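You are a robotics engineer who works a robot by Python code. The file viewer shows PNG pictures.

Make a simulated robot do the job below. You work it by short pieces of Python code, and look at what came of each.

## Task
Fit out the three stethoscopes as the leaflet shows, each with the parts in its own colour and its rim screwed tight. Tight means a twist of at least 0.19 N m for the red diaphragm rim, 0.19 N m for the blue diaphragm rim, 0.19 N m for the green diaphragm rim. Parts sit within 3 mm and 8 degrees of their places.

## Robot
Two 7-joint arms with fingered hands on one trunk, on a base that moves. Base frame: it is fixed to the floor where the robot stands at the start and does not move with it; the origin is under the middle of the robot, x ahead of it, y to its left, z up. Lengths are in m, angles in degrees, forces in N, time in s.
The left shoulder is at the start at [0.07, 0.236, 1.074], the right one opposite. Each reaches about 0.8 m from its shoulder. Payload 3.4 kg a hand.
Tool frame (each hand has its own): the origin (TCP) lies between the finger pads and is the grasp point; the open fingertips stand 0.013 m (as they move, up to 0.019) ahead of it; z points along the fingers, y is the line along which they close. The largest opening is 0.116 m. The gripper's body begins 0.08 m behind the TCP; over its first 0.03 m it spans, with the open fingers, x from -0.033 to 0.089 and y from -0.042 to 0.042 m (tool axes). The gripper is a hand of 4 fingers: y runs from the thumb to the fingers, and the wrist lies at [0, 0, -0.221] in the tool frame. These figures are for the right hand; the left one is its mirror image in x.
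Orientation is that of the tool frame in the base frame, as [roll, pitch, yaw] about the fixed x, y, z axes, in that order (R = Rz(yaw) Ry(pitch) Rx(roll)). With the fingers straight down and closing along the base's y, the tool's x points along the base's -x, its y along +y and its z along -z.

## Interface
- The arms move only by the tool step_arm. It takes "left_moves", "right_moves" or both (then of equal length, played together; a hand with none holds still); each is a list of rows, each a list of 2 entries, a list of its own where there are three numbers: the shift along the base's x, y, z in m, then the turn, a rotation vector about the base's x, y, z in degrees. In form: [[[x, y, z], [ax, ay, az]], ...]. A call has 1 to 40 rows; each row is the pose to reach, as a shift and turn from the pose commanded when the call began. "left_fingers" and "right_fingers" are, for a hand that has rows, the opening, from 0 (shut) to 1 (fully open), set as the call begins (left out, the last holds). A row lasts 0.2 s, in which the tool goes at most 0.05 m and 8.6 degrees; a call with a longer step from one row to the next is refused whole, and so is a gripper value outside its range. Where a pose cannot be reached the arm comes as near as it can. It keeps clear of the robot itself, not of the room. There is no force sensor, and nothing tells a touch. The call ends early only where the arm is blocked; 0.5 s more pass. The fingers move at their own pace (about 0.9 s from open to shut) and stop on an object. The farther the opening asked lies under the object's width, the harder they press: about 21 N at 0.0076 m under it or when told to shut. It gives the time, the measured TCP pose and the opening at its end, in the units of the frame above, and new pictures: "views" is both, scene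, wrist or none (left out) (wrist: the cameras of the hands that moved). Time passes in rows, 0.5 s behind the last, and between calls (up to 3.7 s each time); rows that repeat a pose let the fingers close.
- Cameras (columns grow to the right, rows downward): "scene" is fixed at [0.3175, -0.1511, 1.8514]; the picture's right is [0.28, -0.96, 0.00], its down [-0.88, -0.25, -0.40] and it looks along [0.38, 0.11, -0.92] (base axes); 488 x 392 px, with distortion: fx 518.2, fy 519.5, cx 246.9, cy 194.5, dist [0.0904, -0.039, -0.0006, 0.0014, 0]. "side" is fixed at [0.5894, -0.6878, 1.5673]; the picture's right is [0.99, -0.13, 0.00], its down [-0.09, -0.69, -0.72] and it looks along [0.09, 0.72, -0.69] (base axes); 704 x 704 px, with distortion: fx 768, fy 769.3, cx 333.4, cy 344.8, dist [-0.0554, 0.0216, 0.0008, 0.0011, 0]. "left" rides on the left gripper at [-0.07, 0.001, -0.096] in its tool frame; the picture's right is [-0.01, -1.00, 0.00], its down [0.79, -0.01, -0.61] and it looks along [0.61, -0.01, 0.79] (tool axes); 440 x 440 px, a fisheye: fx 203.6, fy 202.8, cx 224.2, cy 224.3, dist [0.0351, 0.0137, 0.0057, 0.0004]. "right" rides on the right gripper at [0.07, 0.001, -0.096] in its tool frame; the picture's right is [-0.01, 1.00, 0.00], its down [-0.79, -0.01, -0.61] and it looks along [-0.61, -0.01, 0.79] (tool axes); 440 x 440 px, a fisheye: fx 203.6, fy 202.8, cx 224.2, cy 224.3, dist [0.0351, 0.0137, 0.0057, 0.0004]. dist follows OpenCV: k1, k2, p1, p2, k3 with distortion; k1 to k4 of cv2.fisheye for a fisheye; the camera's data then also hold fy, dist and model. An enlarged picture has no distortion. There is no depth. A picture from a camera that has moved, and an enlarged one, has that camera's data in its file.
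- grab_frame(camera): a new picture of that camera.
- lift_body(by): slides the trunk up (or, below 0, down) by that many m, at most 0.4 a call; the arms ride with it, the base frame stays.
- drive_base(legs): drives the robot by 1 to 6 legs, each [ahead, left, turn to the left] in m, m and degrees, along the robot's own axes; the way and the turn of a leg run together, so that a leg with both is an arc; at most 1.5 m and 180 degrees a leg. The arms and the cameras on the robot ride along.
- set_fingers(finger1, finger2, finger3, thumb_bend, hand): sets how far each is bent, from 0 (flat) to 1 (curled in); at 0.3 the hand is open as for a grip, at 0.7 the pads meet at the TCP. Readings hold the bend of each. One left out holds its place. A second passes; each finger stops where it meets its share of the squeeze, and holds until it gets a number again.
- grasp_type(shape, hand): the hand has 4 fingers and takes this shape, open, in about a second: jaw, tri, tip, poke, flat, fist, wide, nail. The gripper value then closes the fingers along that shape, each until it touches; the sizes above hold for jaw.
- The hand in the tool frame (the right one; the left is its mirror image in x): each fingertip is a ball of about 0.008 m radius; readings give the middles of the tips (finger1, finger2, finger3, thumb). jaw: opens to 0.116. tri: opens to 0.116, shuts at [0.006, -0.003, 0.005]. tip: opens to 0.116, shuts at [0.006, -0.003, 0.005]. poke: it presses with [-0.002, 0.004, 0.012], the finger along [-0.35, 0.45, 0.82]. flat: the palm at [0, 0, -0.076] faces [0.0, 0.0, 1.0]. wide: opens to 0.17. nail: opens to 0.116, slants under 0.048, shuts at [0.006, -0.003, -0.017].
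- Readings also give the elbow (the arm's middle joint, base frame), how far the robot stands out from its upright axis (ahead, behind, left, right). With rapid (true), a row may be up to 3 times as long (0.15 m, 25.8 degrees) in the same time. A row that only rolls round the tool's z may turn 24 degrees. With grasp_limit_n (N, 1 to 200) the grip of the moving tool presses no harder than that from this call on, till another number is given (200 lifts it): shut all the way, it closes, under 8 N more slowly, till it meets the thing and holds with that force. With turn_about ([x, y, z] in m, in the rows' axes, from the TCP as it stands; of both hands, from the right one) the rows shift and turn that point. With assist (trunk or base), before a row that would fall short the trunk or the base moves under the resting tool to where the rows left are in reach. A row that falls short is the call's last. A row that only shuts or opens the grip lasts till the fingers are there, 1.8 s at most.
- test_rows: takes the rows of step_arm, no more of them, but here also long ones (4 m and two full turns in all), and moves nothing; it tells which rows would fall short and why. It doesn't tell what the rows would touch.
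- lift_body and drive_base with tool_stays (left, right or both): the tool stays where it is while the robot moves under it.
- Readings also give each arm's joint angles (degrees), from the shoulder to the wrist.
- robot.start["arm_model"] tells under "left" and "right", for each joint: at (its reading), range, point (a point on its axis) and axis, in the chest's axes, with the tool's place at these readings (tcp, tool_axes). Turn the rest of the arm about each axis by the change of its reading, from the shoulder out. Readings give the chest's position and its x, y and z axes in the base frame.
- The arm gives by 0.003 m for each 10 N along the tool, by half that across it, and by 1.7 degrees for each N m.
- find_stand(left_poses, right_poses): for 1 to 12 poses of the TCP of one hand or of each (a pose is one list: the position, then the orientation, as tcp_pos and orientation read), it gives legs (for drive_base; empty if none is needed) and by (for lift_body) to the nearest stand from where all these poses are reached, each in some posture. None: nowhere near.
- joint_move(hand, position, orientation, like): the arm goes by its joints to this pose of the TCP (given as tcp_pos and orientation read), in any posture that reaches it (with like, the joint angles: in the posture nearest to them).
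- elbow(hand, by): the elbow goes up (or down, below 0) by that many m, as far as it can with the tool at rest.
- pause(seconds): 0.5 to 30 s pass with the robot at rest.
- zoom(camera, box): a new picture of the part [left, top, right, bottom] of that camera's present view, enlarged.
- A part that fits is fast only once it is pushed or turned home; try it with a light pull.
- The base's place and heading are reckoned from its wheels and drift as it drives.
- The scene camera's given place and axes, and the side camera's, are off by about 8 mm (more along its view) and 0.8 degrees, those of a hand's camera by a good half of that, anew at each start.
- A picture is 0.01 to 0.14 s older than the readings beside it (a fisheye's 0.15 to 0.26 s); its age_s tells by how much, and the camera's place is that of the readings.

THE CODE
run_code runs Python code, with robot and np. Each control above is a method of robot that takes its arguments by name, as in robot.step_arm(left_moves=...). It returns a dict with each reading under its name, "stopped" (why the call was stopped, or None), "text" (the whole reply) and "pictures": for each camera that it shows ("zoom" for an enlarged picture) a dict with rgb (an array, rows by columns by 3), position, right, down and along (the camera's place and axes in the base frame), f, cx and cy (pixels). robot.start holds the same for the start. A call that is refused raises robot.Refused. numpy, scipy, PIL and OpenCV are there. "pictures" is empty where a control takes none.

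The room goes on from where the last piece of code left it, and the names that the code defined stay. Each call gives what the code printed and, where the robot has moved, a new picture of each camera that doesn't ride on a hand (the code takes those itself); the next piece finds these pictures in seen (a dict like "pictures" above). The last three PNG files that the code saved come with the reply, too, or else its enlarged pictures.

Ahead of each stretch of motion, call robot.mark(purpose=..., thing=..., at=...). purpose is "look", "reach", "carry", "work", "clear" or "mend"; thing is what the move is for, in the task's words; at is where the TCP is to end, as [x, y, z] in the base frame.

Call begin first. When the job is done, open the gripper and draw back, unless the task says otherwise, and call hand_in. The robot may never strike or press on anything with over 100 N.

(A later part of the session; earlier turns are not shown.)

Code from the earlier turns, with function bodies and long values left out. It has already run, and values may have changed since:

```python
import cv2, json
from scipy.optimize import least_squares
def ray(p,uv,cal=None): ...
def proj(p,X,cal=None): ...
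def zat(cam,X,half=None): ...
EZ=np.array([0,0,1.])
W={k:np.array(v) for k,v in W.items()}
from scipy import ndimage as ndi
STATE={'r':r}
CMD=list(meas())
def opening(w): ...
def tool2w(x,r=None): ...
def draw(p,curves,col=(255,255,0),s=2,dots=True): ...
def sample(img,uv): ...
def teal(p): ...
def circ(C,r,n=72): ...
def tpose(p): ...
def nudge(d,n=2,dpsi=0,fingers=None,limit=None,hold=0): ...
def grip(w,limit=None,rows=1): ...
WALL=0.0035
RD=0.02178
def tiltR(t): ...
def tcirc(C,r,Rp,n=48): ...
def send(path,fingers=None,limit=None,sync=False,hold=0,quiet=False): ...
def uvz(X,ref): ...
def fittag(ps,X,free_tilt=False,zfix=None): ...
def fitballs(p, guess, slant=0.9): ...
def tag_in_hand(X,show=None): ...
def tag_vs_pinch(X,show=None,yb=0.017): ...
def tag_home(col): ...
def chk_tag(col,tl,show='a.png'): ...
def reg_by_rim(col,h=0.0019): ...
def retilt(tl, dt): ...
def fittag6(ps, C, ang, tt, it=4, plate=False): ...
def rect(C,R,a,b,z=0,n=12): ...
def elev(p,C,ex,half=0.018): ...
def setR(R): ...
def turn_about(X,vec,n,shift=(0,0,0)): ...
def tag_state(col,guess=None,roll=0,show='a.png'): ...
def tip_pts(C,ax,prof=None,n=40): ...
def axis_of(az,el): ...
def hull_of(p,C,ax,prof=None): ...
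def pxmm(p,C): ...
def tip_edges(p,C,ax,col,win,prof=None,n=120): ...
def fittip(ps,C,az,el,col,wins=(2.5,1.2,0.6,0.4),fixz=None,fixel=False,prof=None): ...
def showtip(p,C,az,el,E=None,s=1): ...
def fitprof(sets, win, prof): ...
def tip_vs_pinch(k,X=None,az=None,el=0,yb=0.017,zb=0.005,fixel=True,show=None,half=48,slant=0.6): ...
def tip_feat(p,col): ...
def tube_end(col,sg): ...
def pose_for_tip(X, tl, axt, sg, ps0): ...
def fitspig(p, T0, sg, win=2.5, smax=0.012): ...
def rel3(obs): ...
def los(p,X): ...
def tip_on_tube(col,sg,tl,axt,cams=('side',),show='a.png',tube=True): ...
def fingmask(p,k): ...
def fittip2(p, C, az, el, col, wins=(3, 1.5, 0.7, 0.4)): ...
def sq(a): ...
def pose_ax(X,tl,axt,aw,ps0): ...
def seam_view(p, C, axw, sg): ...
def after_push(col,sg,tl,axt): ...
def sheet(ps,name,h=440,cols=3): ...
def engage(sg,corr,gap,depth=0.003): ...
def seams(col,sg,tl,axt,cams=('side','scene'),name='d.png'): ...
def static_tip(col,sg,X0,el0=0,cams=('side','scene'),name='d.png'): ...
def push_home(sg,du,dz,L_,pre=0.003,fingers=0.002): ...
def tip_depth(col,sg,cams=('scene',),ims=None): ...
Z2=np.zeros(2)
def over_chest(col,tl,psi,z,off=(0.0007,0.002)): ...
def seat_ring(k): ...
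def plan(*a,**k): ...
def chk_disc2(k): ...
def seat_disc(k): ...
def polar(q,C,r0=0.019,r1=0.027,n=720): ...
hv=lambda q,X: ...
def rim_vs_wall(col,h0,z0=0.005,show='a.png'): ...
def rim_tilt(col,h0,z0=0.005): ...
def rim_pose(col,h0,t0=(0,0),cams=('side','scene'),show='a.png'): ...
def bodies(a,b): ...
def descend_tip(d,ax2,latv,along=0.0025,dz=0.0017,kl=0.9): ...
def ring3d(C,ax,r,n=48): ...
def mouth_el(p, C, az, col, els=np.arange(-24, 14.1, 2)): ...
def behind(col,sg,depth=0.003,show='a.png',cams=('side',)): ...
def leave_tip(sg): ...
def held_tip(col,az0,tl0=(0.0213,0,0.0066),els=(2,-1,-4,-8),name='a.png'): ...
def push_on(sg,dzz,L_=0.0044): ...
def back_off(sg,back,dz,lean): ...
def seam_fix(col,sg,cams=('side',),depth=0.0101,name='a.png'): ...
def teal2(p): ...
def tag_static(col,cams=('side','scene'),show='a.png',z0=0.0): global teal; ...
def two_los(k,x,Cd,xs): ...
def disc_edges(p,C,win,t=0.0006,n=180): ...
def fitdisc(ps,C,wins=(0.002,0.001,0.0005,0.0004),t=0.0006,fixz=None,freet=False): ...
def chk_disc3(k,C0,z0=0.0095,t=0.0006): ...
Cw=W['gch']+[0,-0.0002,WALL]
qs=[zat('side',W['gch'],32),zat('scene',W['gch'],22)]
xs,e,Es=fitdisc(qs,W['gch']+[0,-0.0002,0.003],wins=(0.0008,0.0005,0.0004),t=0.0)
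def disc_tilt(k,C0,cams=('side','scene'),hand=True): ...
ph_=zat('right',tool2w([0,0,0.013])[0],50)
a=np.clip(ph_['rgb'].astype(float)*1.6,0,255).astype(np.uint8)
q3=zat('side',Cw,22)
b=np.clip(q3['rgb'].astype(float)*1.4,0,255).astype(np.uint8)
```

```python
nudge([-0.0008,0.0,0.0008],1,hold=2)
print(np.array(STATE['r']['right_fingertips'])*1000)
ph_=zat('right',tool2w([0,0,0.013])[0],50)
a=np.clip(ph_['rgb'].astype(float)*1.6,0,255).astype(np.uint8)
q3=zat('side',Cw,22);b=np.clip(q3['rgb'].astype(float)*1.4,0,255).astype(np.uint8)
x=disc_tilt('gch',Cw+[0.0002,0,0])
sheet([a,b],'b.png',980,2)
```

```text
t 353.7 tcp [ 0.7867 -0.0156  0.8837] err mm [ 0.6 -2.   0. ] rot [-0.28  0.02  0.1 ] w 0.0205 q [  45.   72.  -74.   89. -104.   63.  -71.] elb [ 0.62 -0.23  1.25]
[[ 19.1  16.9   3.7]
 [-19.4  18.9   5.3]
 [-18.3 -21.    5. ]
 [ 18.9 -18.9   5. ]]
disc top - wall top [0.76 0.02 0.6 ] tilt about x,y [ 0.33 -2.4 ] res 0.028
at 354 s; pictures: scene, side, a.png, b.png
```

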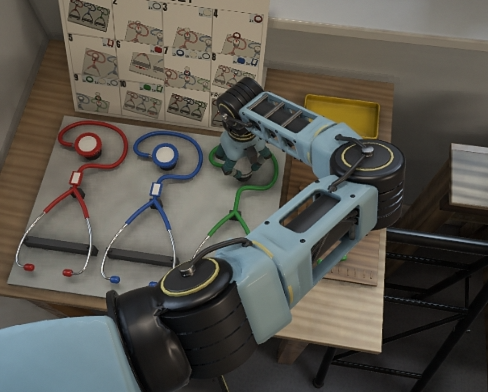

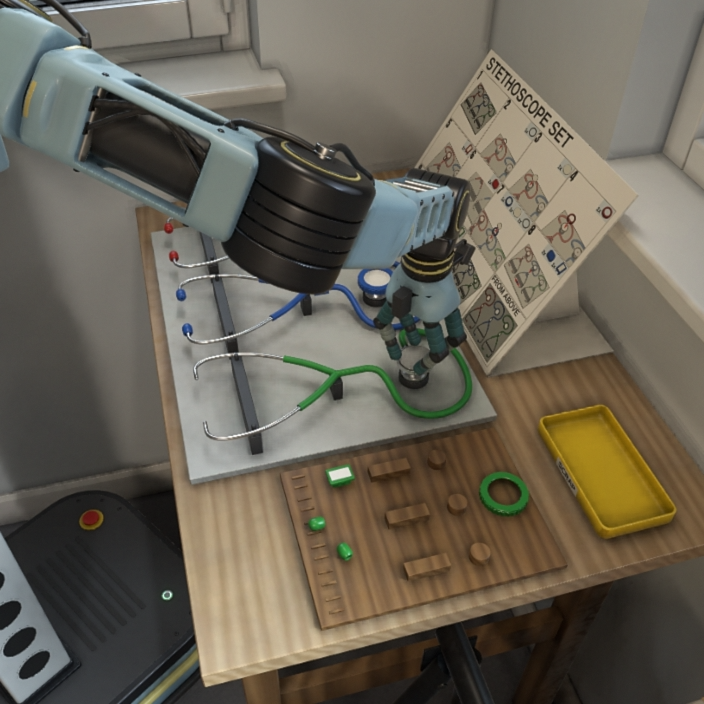

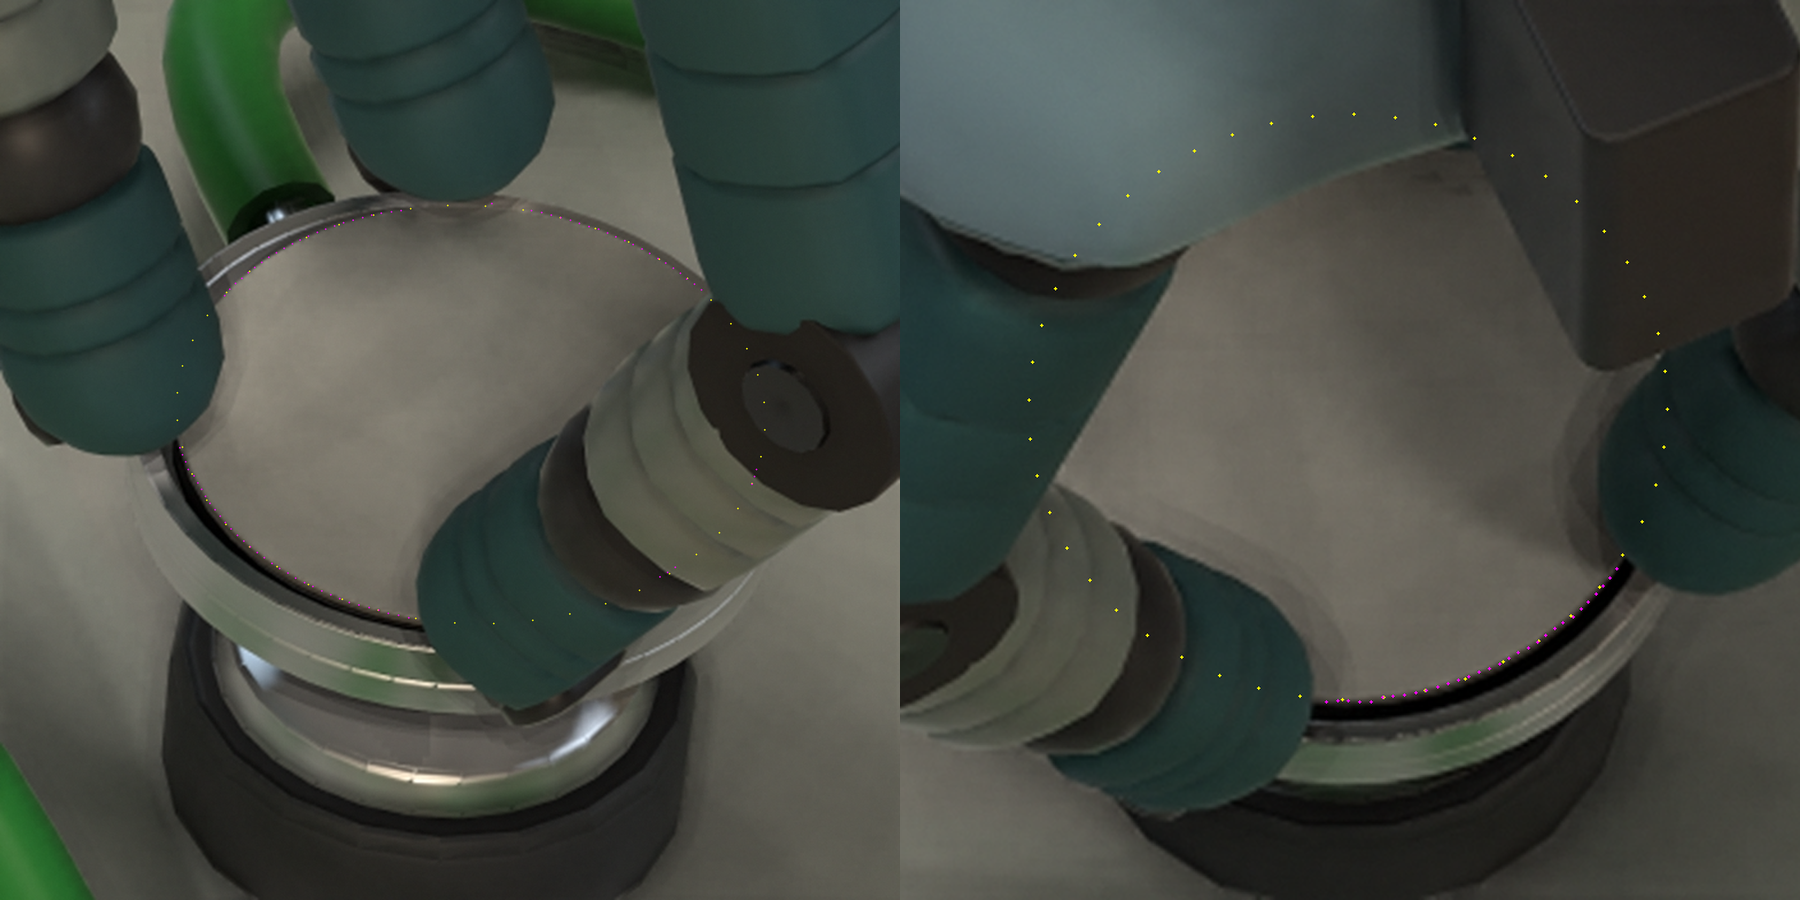

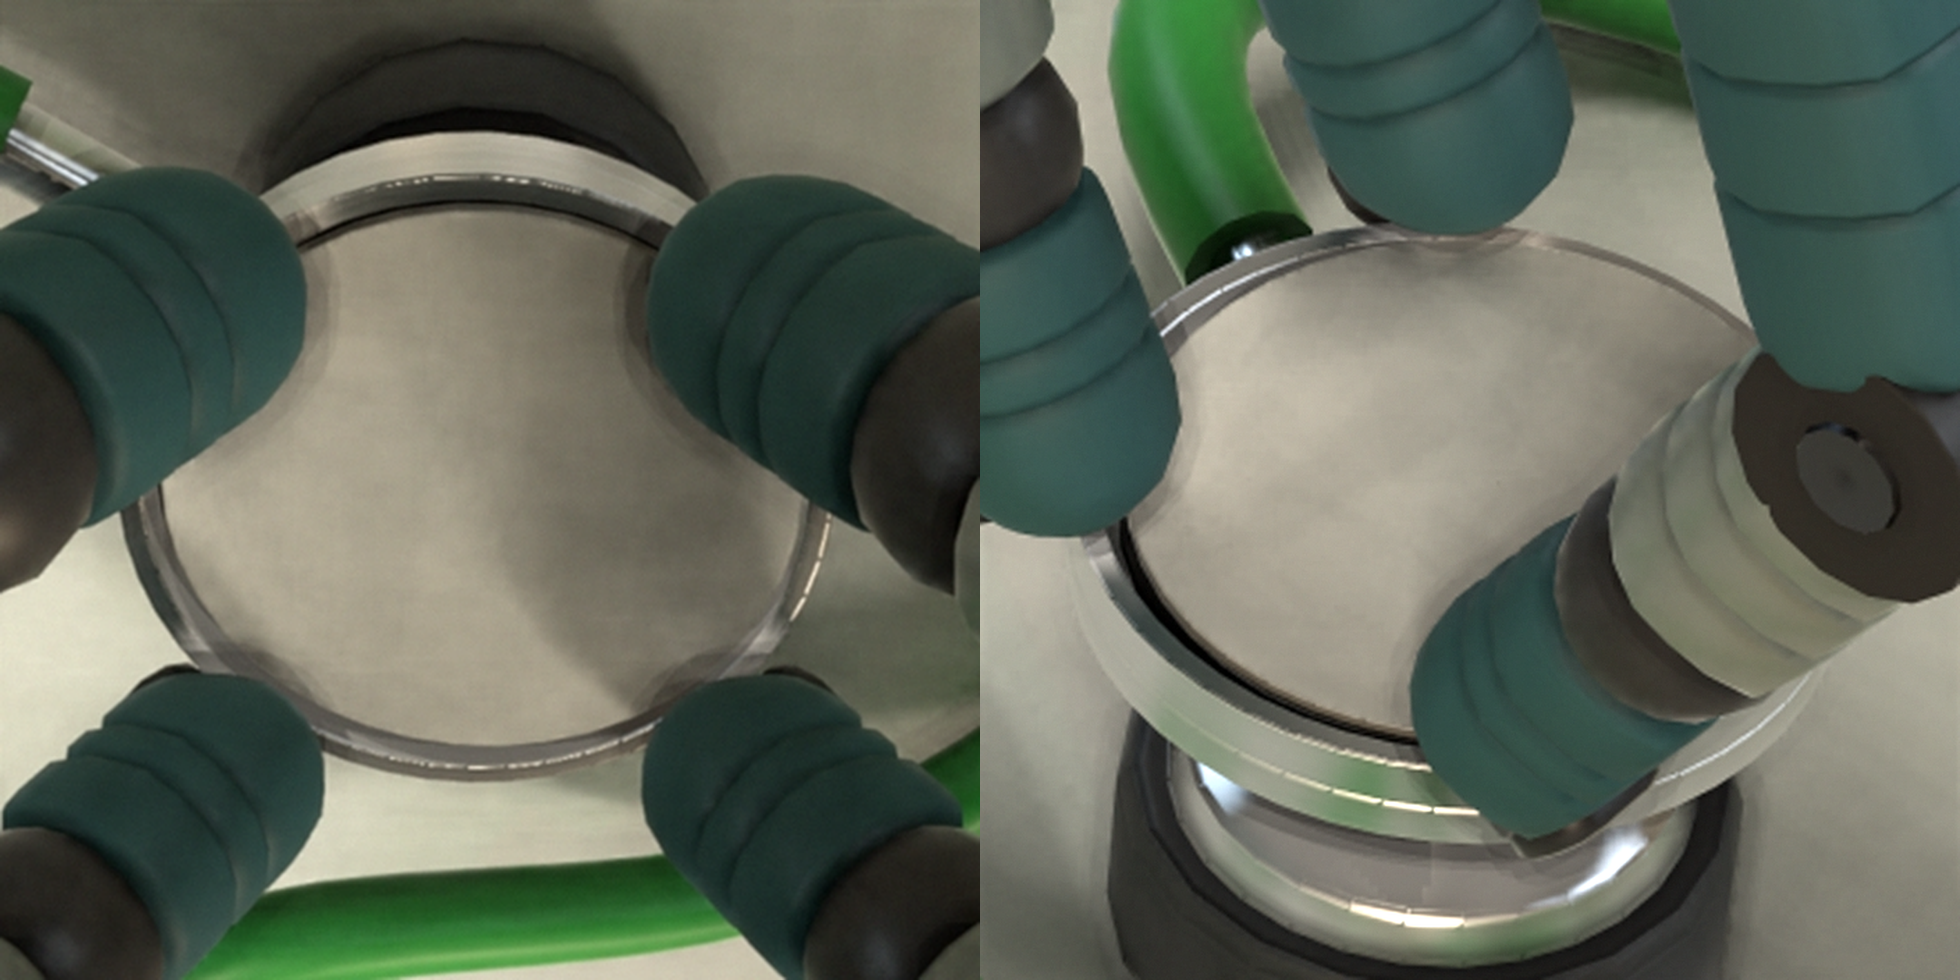

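```python
c=np.r_[CMD[0][:2]+[-0.0004,0],0.8870]
path=[(c,400,Z2)]*3+[(np.r_[c[:2],z],400,Z2) for z in (0.8848,0.8828,0.8816,0.8814)]
send(path,fingers=opening(0.004),limit=2)
print(np.array(STATE['r']['right_fingertips'])*1000)
ph_=zat('right',tool2w([0,0,0.013])[0],50)
a=np.clip(ph_['rgb'].astype(float)*1.6,0,255).astype(np.uint8)
q3=zat('side',Cw,22);b=np.clip(q3['rgb'].astype(float)*1.4,0,255).astype(np.uint8)
x=disc_tilt('gch',Cw+[0.0002,0,0])
sheet([a,b],'b.png',980,2)
```

```text
t 355.5 tcp [ 0.7843 -0.0141  0.8838] err mm [-1.4 -0.5  2.4] rot [-0.17 -0.27 -0.1 ] w 0.0057 q [  45.   72.  -73.   89. -104.   63.  -71.] elb [ 0.62 -0.23  1.25]
[[ 19.3   8.    2.8]
 [-18.9   9.3   4.3]
 [-18.6  -9.1   3.9]
 [ 17.9  -9.6   4.1]]
disc top - wall top [ 0.24 -0.4   0.97] tilt about x,y [ 0.12 -0.23] res 0.039
at 356 s; pictures: scene, side, a.png, b.png
```

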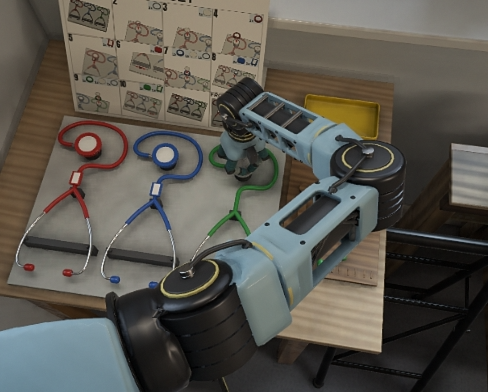

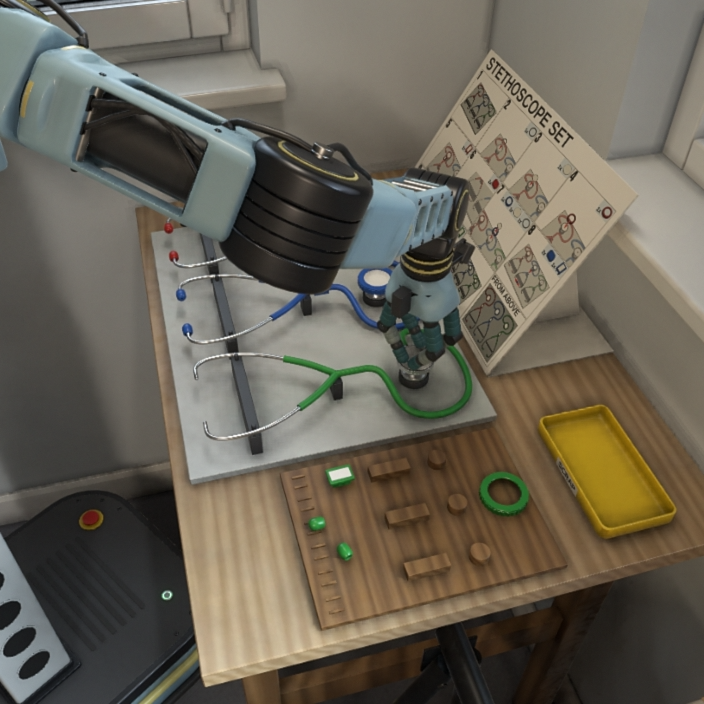

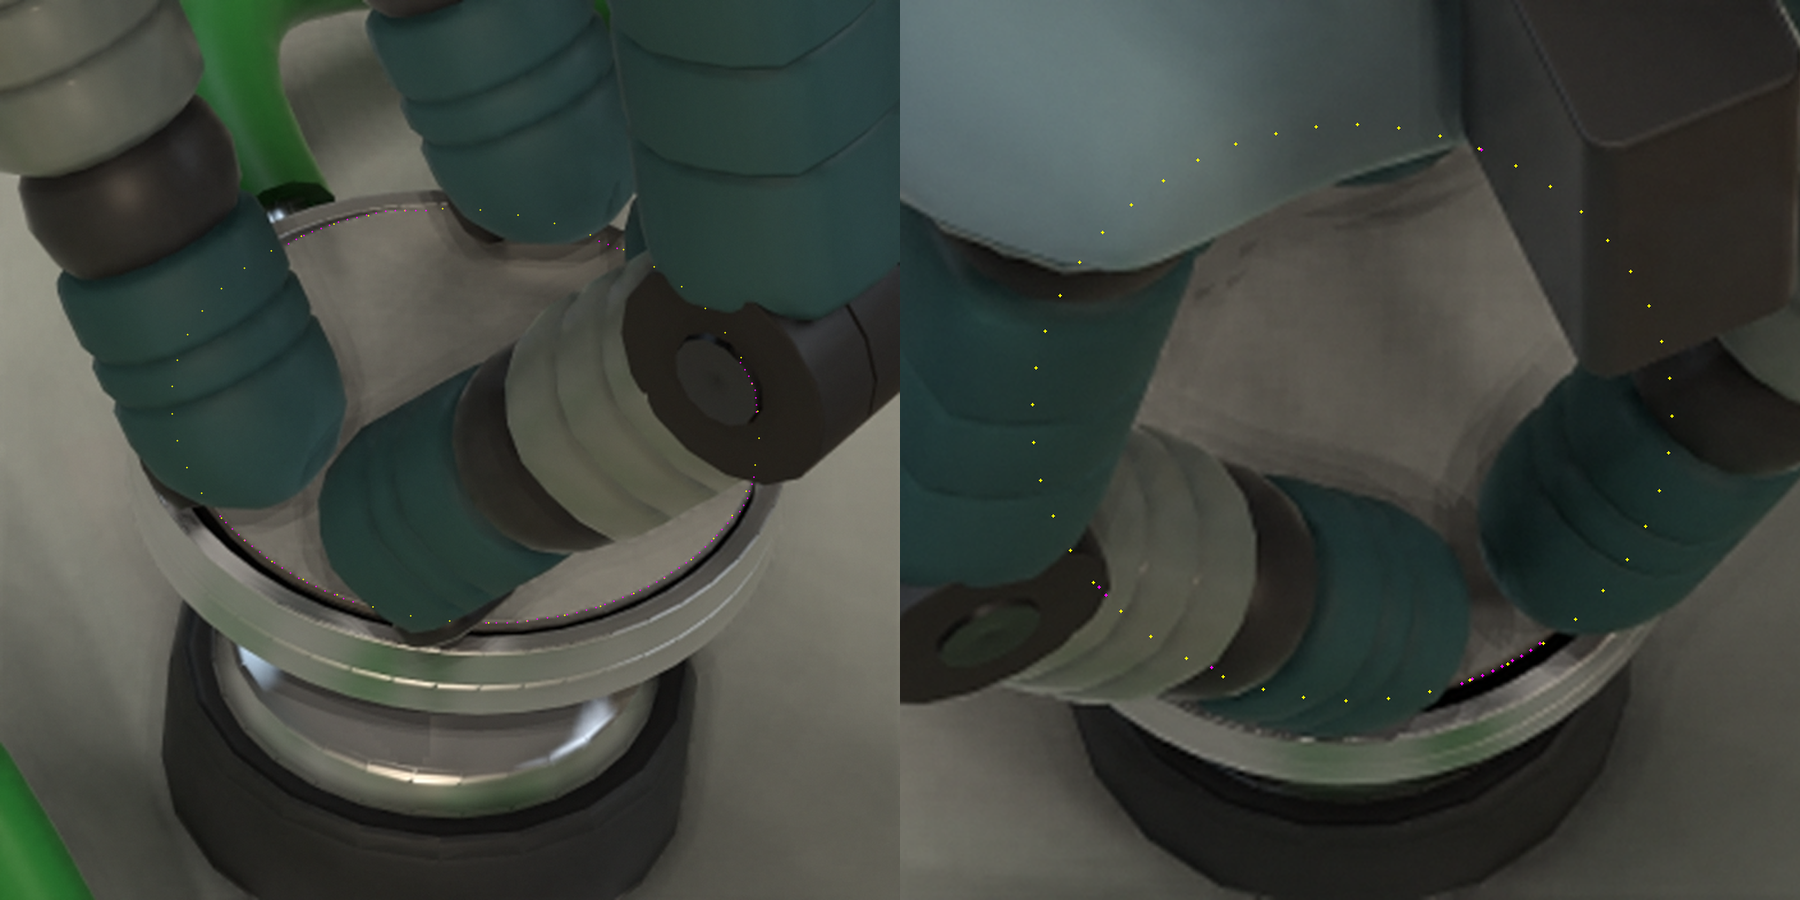

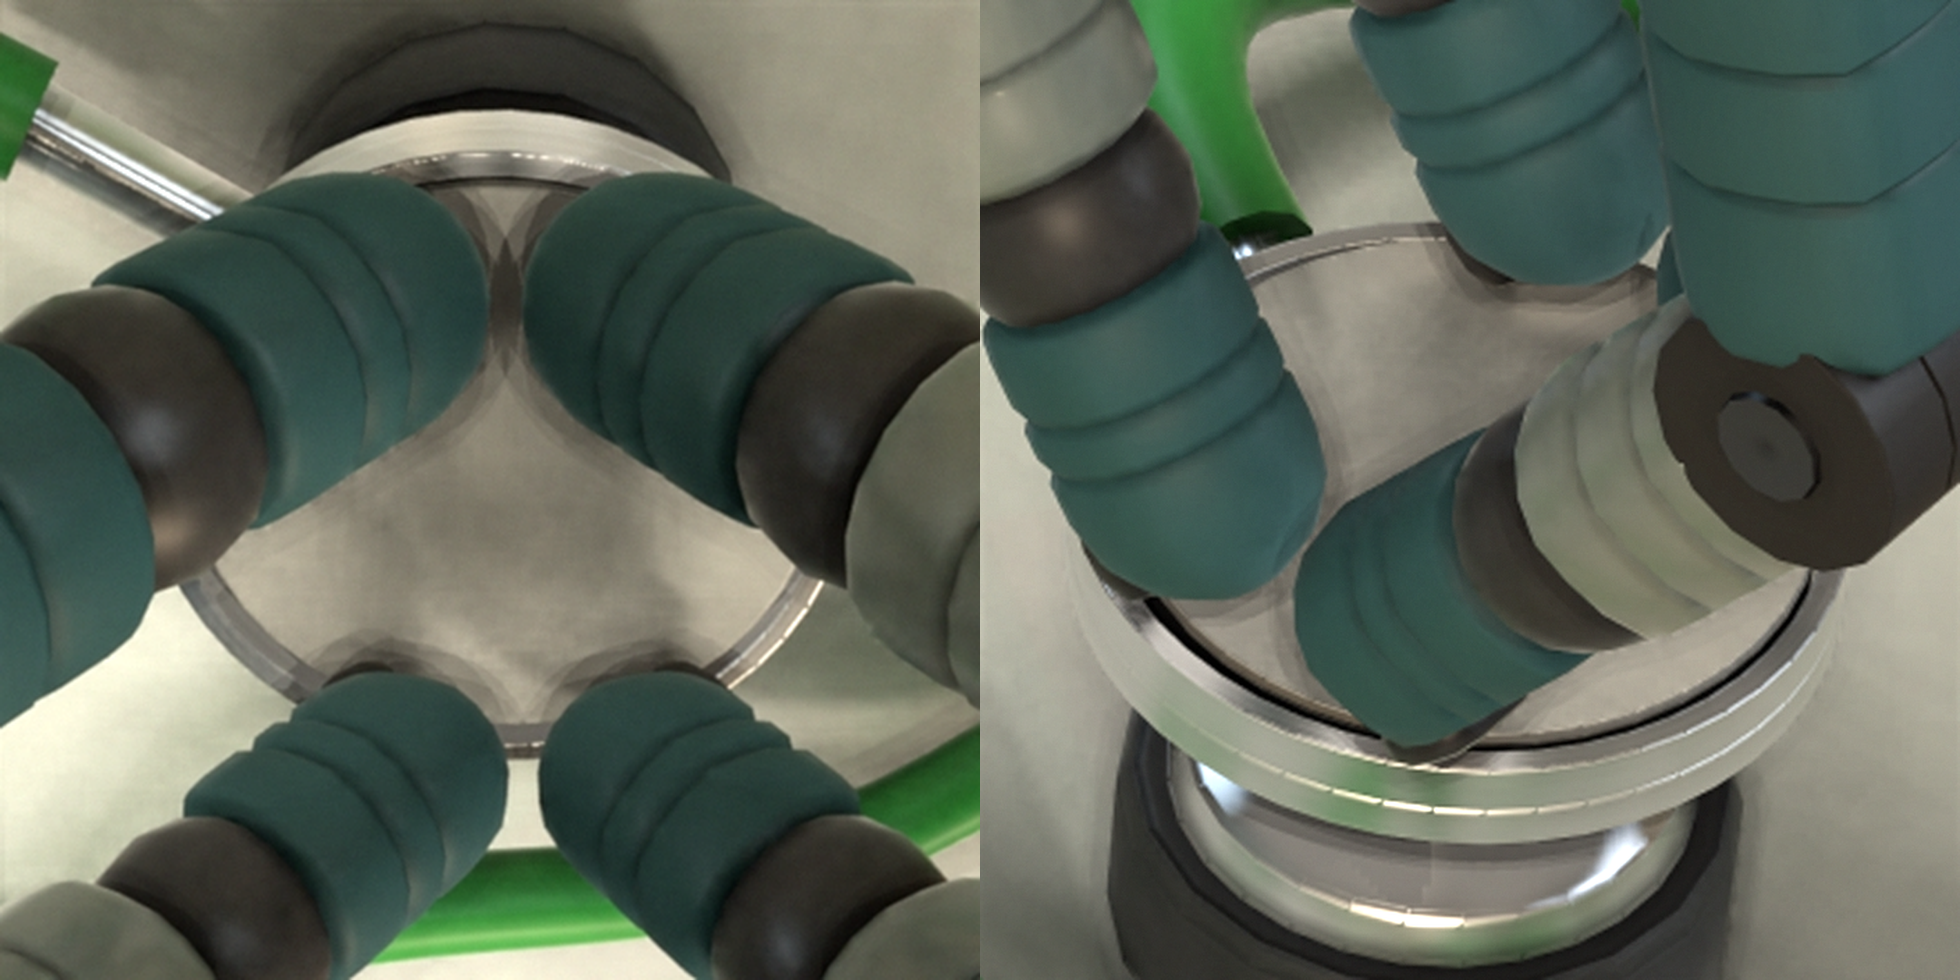

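```python
robot.mark(purpose="clear",thing="diaphragm for the green stethoscope",at=[float(v) for v in CMD[0]+[0,0,0.03]])
p0=CMD[0].copy()
send([(p0+EZ*0.007,400,Z2)],quiet=True,limit=5)
send([(p0+[0,-0.001,0.018],407,Z2),(p0+[0,-0.002,0.027],415,Z2),(p0+[0,-0.002,0.028],416,Z2)],fingers=opening(0.055))
ph_=zat('right',Cw,42)
a=np.clip(ph_['rgb'].astype(float)*1.6,0,255).astype(np.uint8)
q3=zat('side',Cw,22);b=np.clip(q3['rgb'].astype(float)*1.4,0,255).astype(np.uint8)
x=disc_tilt('gch',Cw+[0.0002,0,0.0003])
sheet([a,b],'b.png',980,2)
```

```text
t 357.4 tcp [ 0.7866 -0.018   0.9091] err mm [ 0.9 -2.4 -0.3] rot [-0.17  0.11 -0.3 ] w 0.0543 q [  46.   75.  -72.   92. -103.   66.  -87.] elb [ 0.62 -0.24  1.26]
disc top - wall top [0.78 0.21 0.5 ] tilt about x,y [ 0.4  -1.86] res 0.037
at 357 s; pictures: scene, side, a.png, b.png
```

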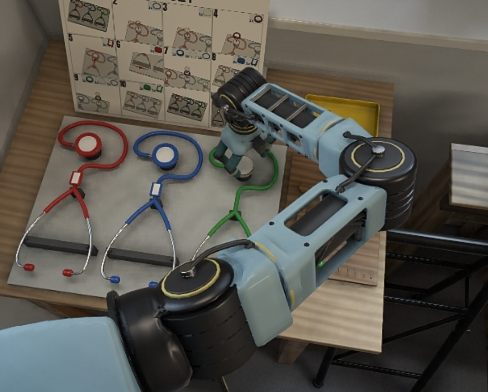

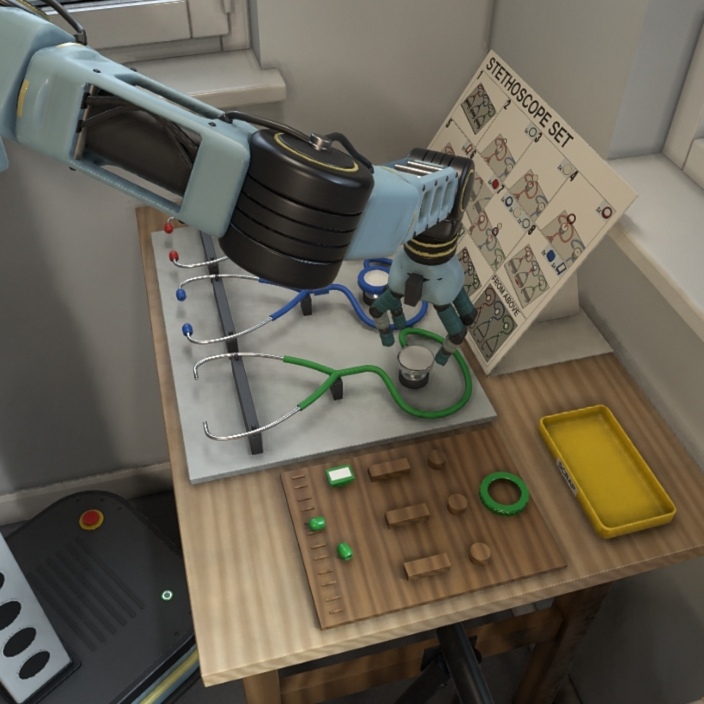

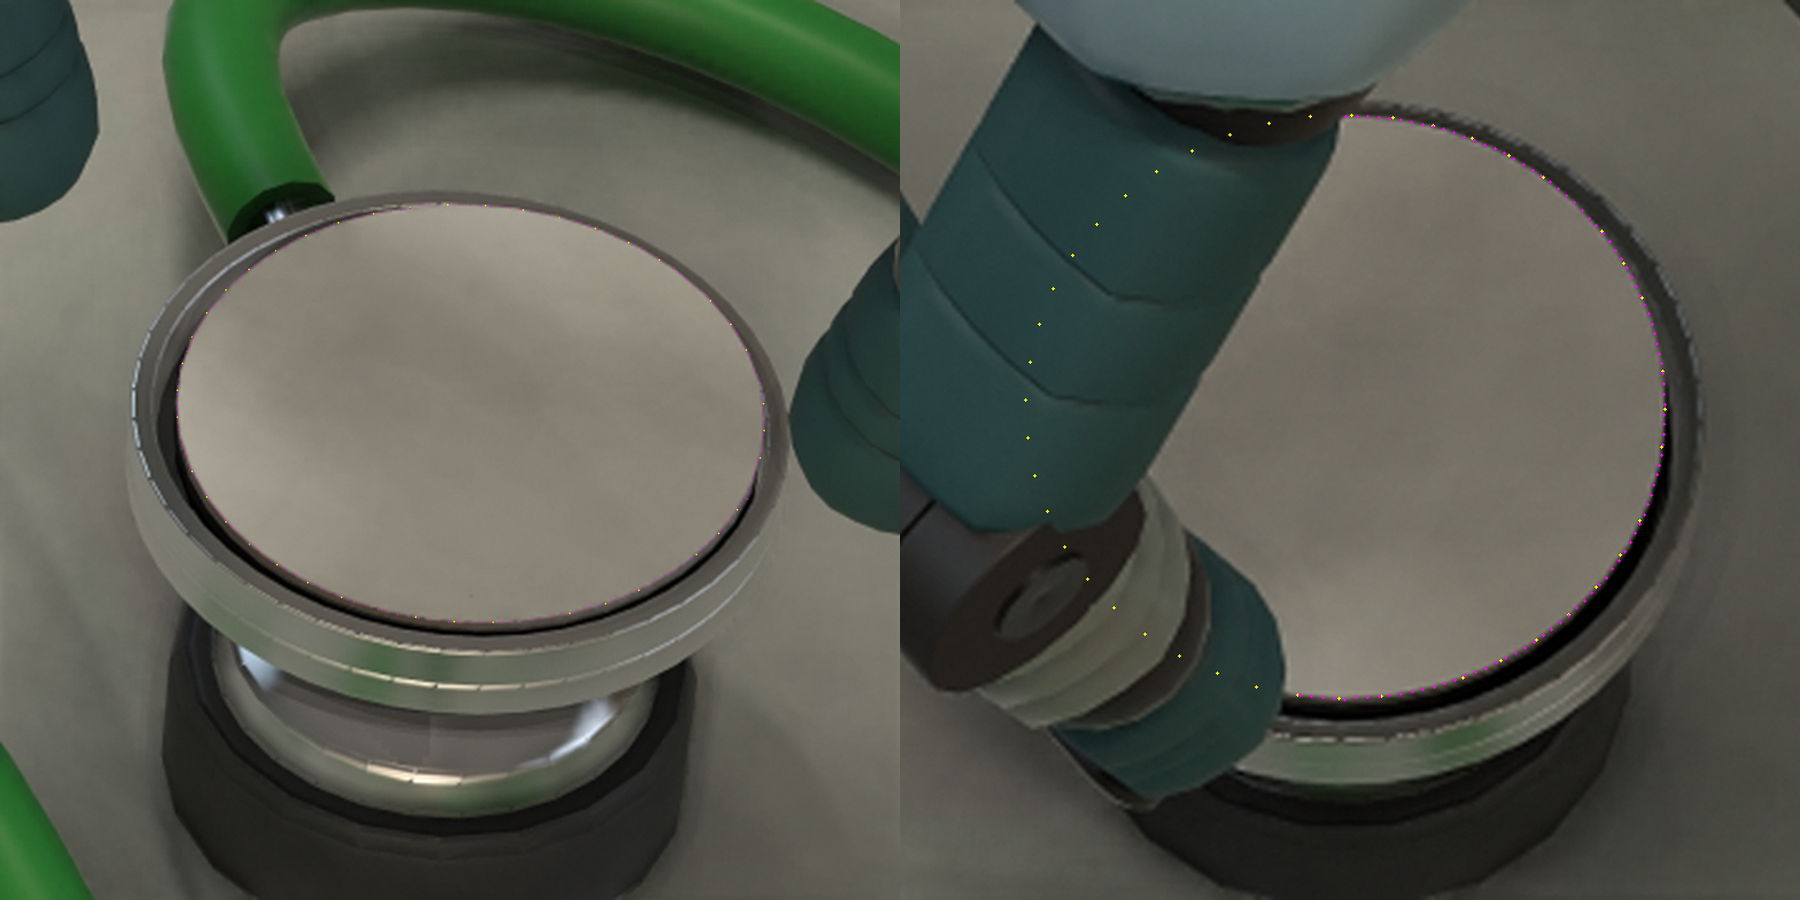

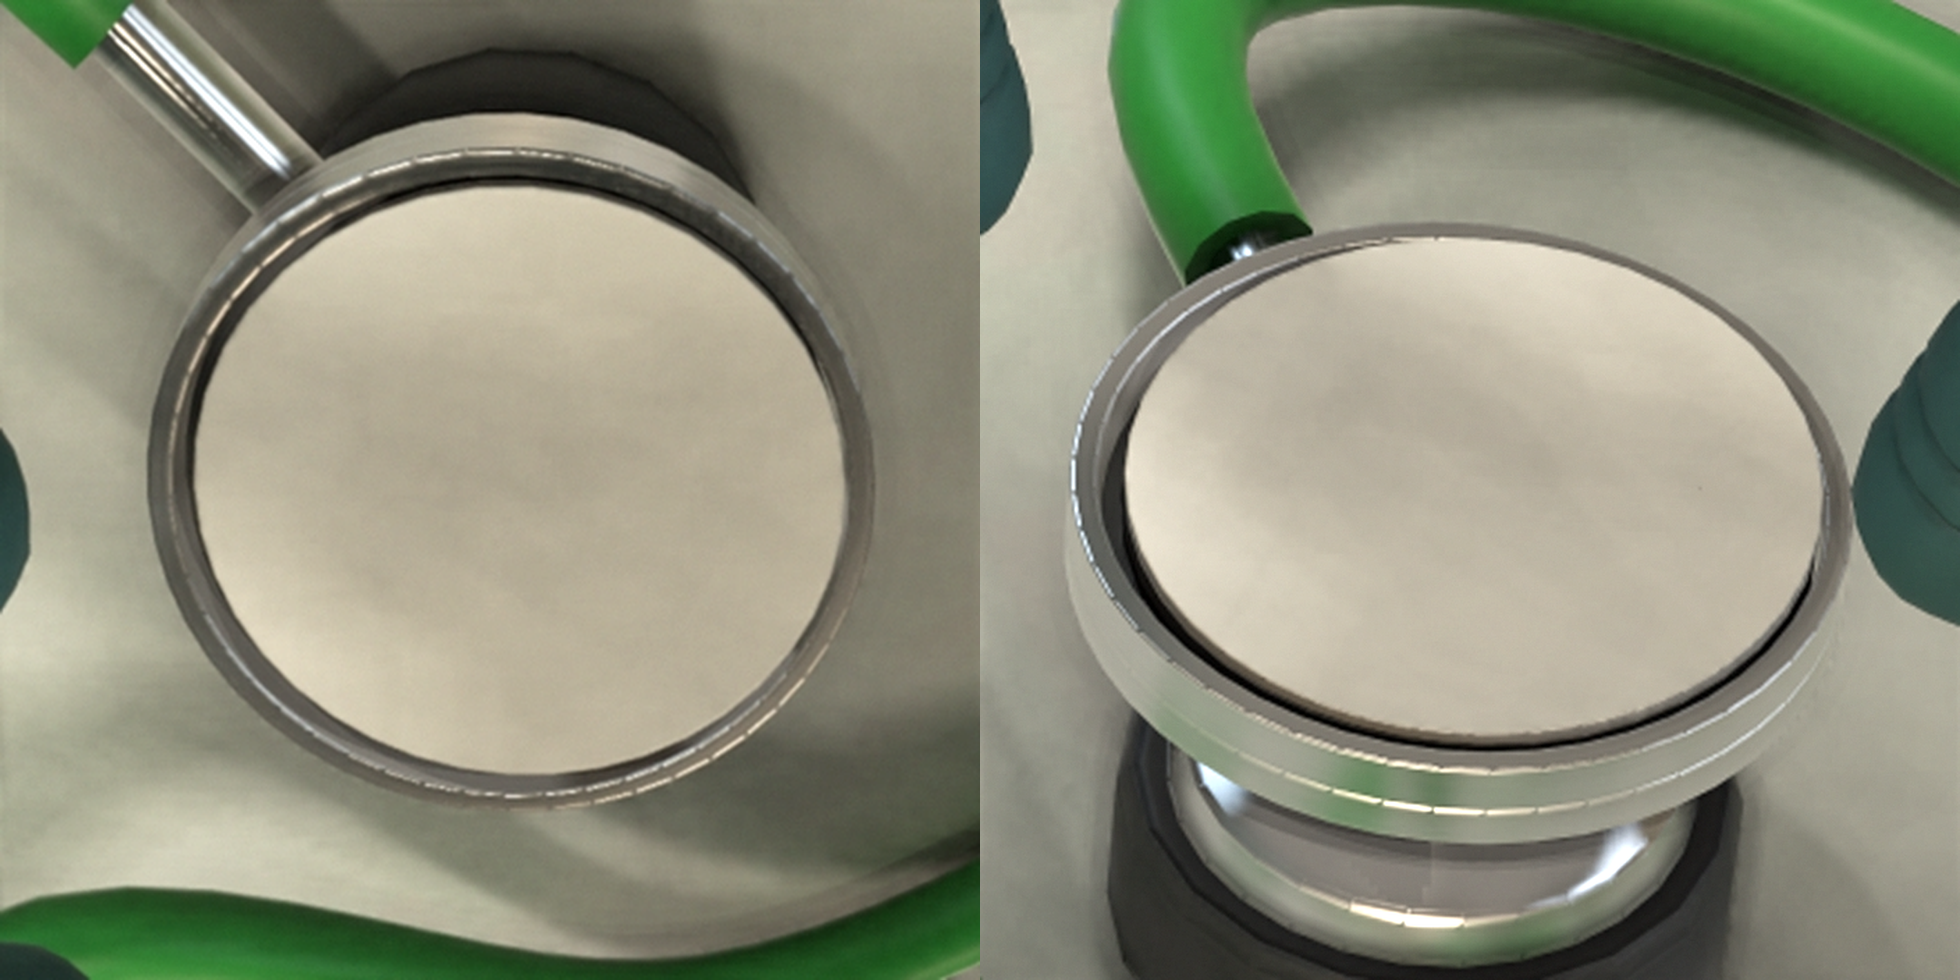

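```python
robot.mark(purpose="mend",thing="diaphragm for the green stethoscope",at=[0.7855,-0.0126,0.8826])
c=np.array([0.7852,-0.0126,0.8866]);p0=CMD[0].copy()
send([(p0+(c-p0)*f,416,Z2) for f in (0.3,0.7,0.93,0.99,1)],fingers=opening(0.0205),limit=5)
def hand_vs_disc(off):
    p=zat('right',tool2w([0,0,0.015])[0],52);t,R=tpose(p);x,e,E=fitdisc([p],Cw+off,wins=(0.002,0.001,0.0005,0.0004),t=0.0)
    print('wall centre - tcp (world)',((x[:3]-off-t)*1000).round(2),'res %.3f n %d'%(e,len(E[0][0])),np.array(STATE['r']['right_fingertips'])*1000)
    im=draw(p,[circ(x[:3],RD,48)]).copy()
    for u,v in E[0][0]: cv2.circle(im,(int(round(u*2+.5)),int(round(v*2+.5))),1,(255,0,255),-1)
    sheet([np.clip(im*1.5,0,255).astype(np.uint8),np.clip(zat('side',Cw,26)['rgb']*1.4,0,255).astype(np.uint8)],'a.png',980,2);return x[:3]-off-t
dW=hand_vs_disc(np.array([0.00078,0.0002,0.0005]))
```

```text
t 358.8 tcp [ 0.7832 -0.0151  0.8846] err mm [-2.  -2.5 -2. ] rot [-0.22  0.03 -0.3 ] w 0.0198 q [  45.   72.  -73.   90. -104.   64.  -87.] elb [ 0.62 -0.23  1.25]
wall centre - tcp (world) [ -0.39  -0.59 -17.63] res 0.069 n 111 [[ 19.3  16.2   3.8]
 [-18.5  16.9   4.8]
 [-19.3 -17.    4.3]
 [ 20.  -18.    4.6]]
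at 359 s; pictures: scene, side, a.png
```

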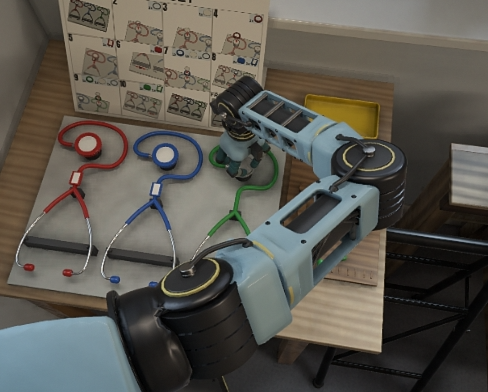

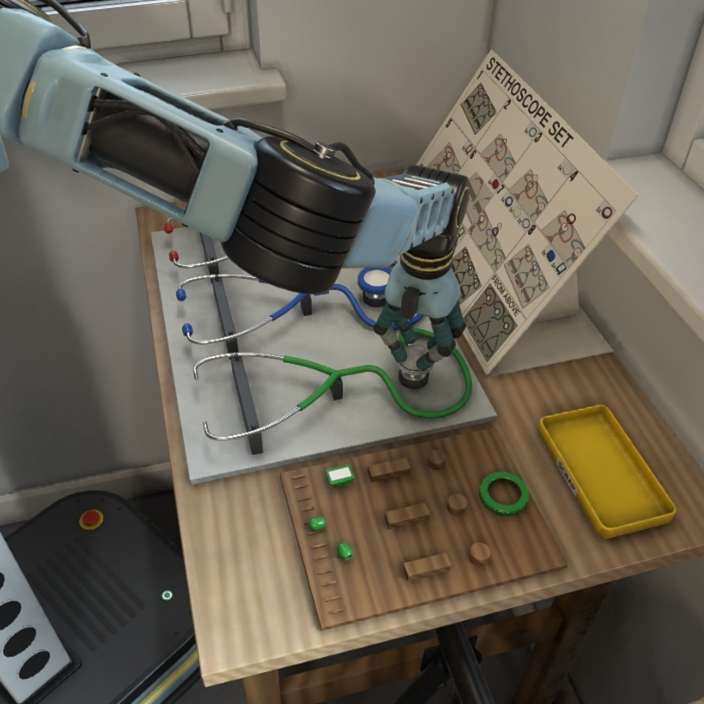

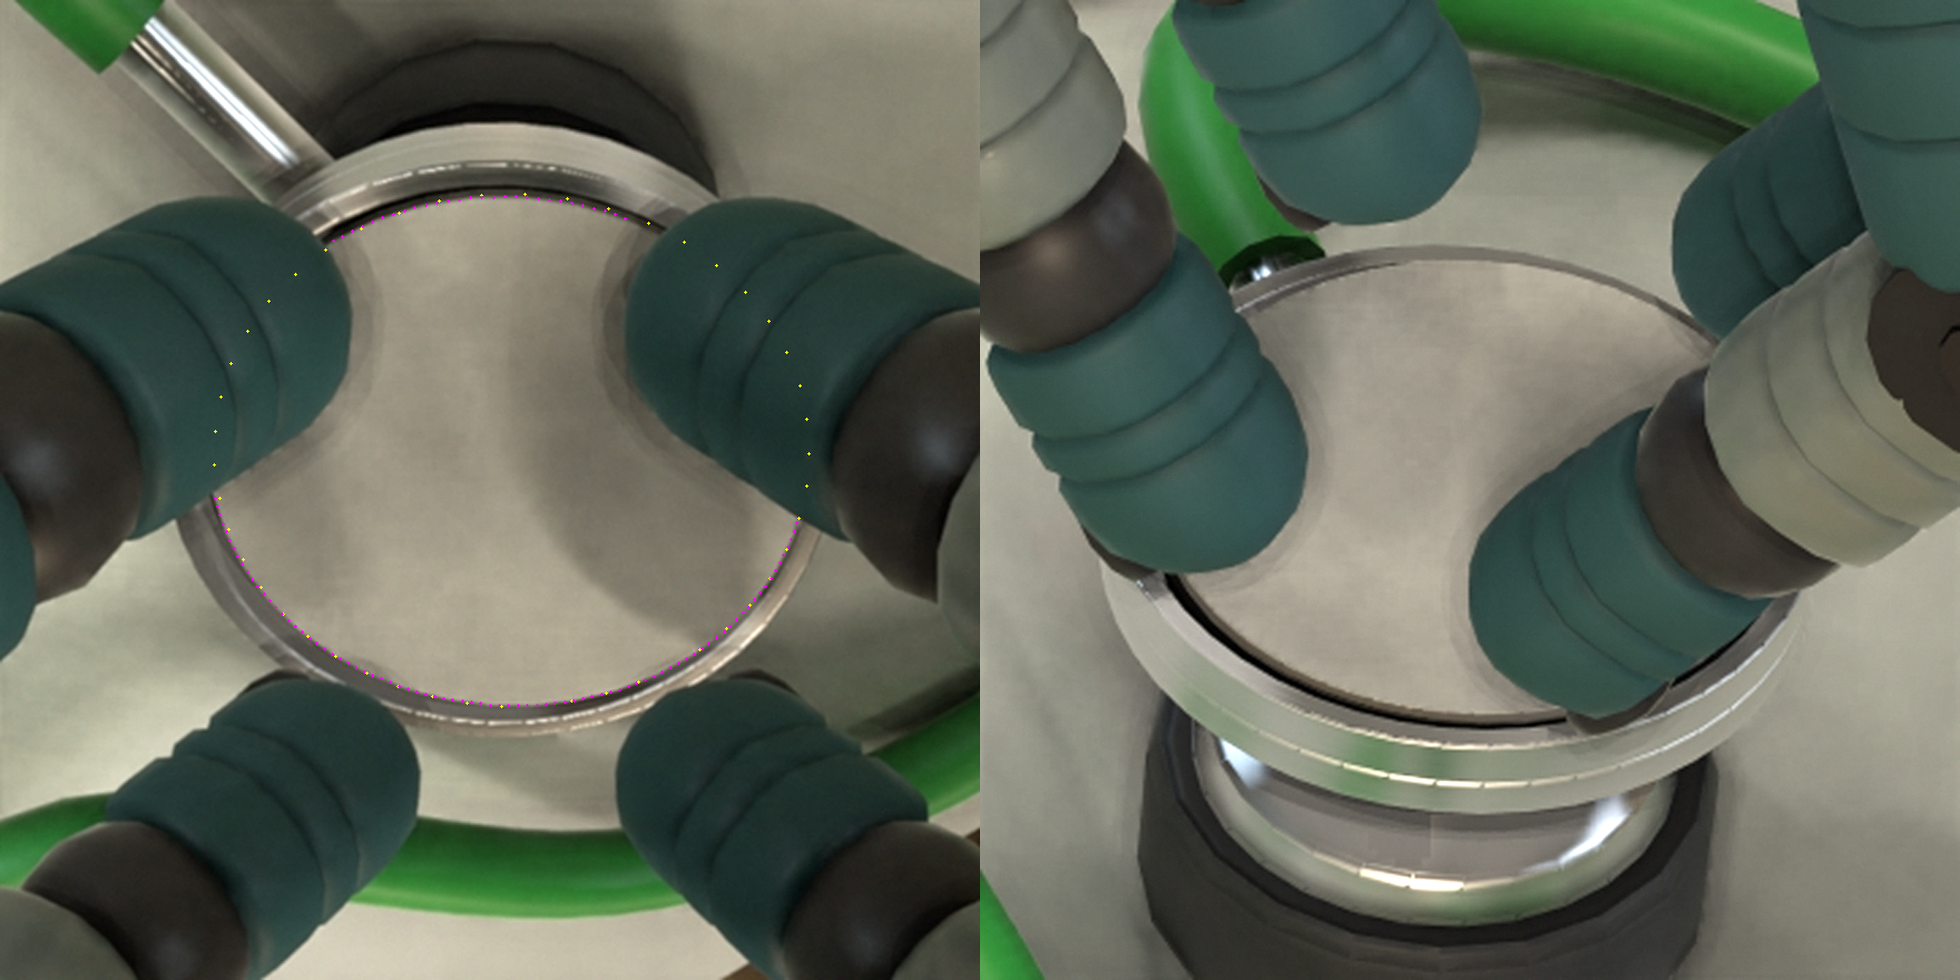

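```python
p0=CMD[0].copy();h=np.array([0.0006,-0.0001,0])
send([(p0+h-EZ*z,416,Z2) for z in (0.0012,0.003,0.004)])
dW=hand_vs_disc(np.array([0.00078,0.0002,0.0005]))
```

```text
t 359.5 tcp [ 0.7846 -0.0157  0.8831] err mm [-1.2 -3.   0.5] rot [-0.22  0.03 -0.3 ] w 0.0198 q [  45.   72.  -73.   89. -104.   64.  -87.] elb [ 0.62 -0.23  1.25]
wall centre - tcp (world) [ -0.61   0.83 -13.24] res 0.036 n 104 [[ 19.   18.5   4.9]
 [-18.8  17.8   5.9]
 [-19.1 -17.9   4.9]
 [ 18.9 -17.9   5.1]]
at 360 s; pictures: scene, side, a.png
```

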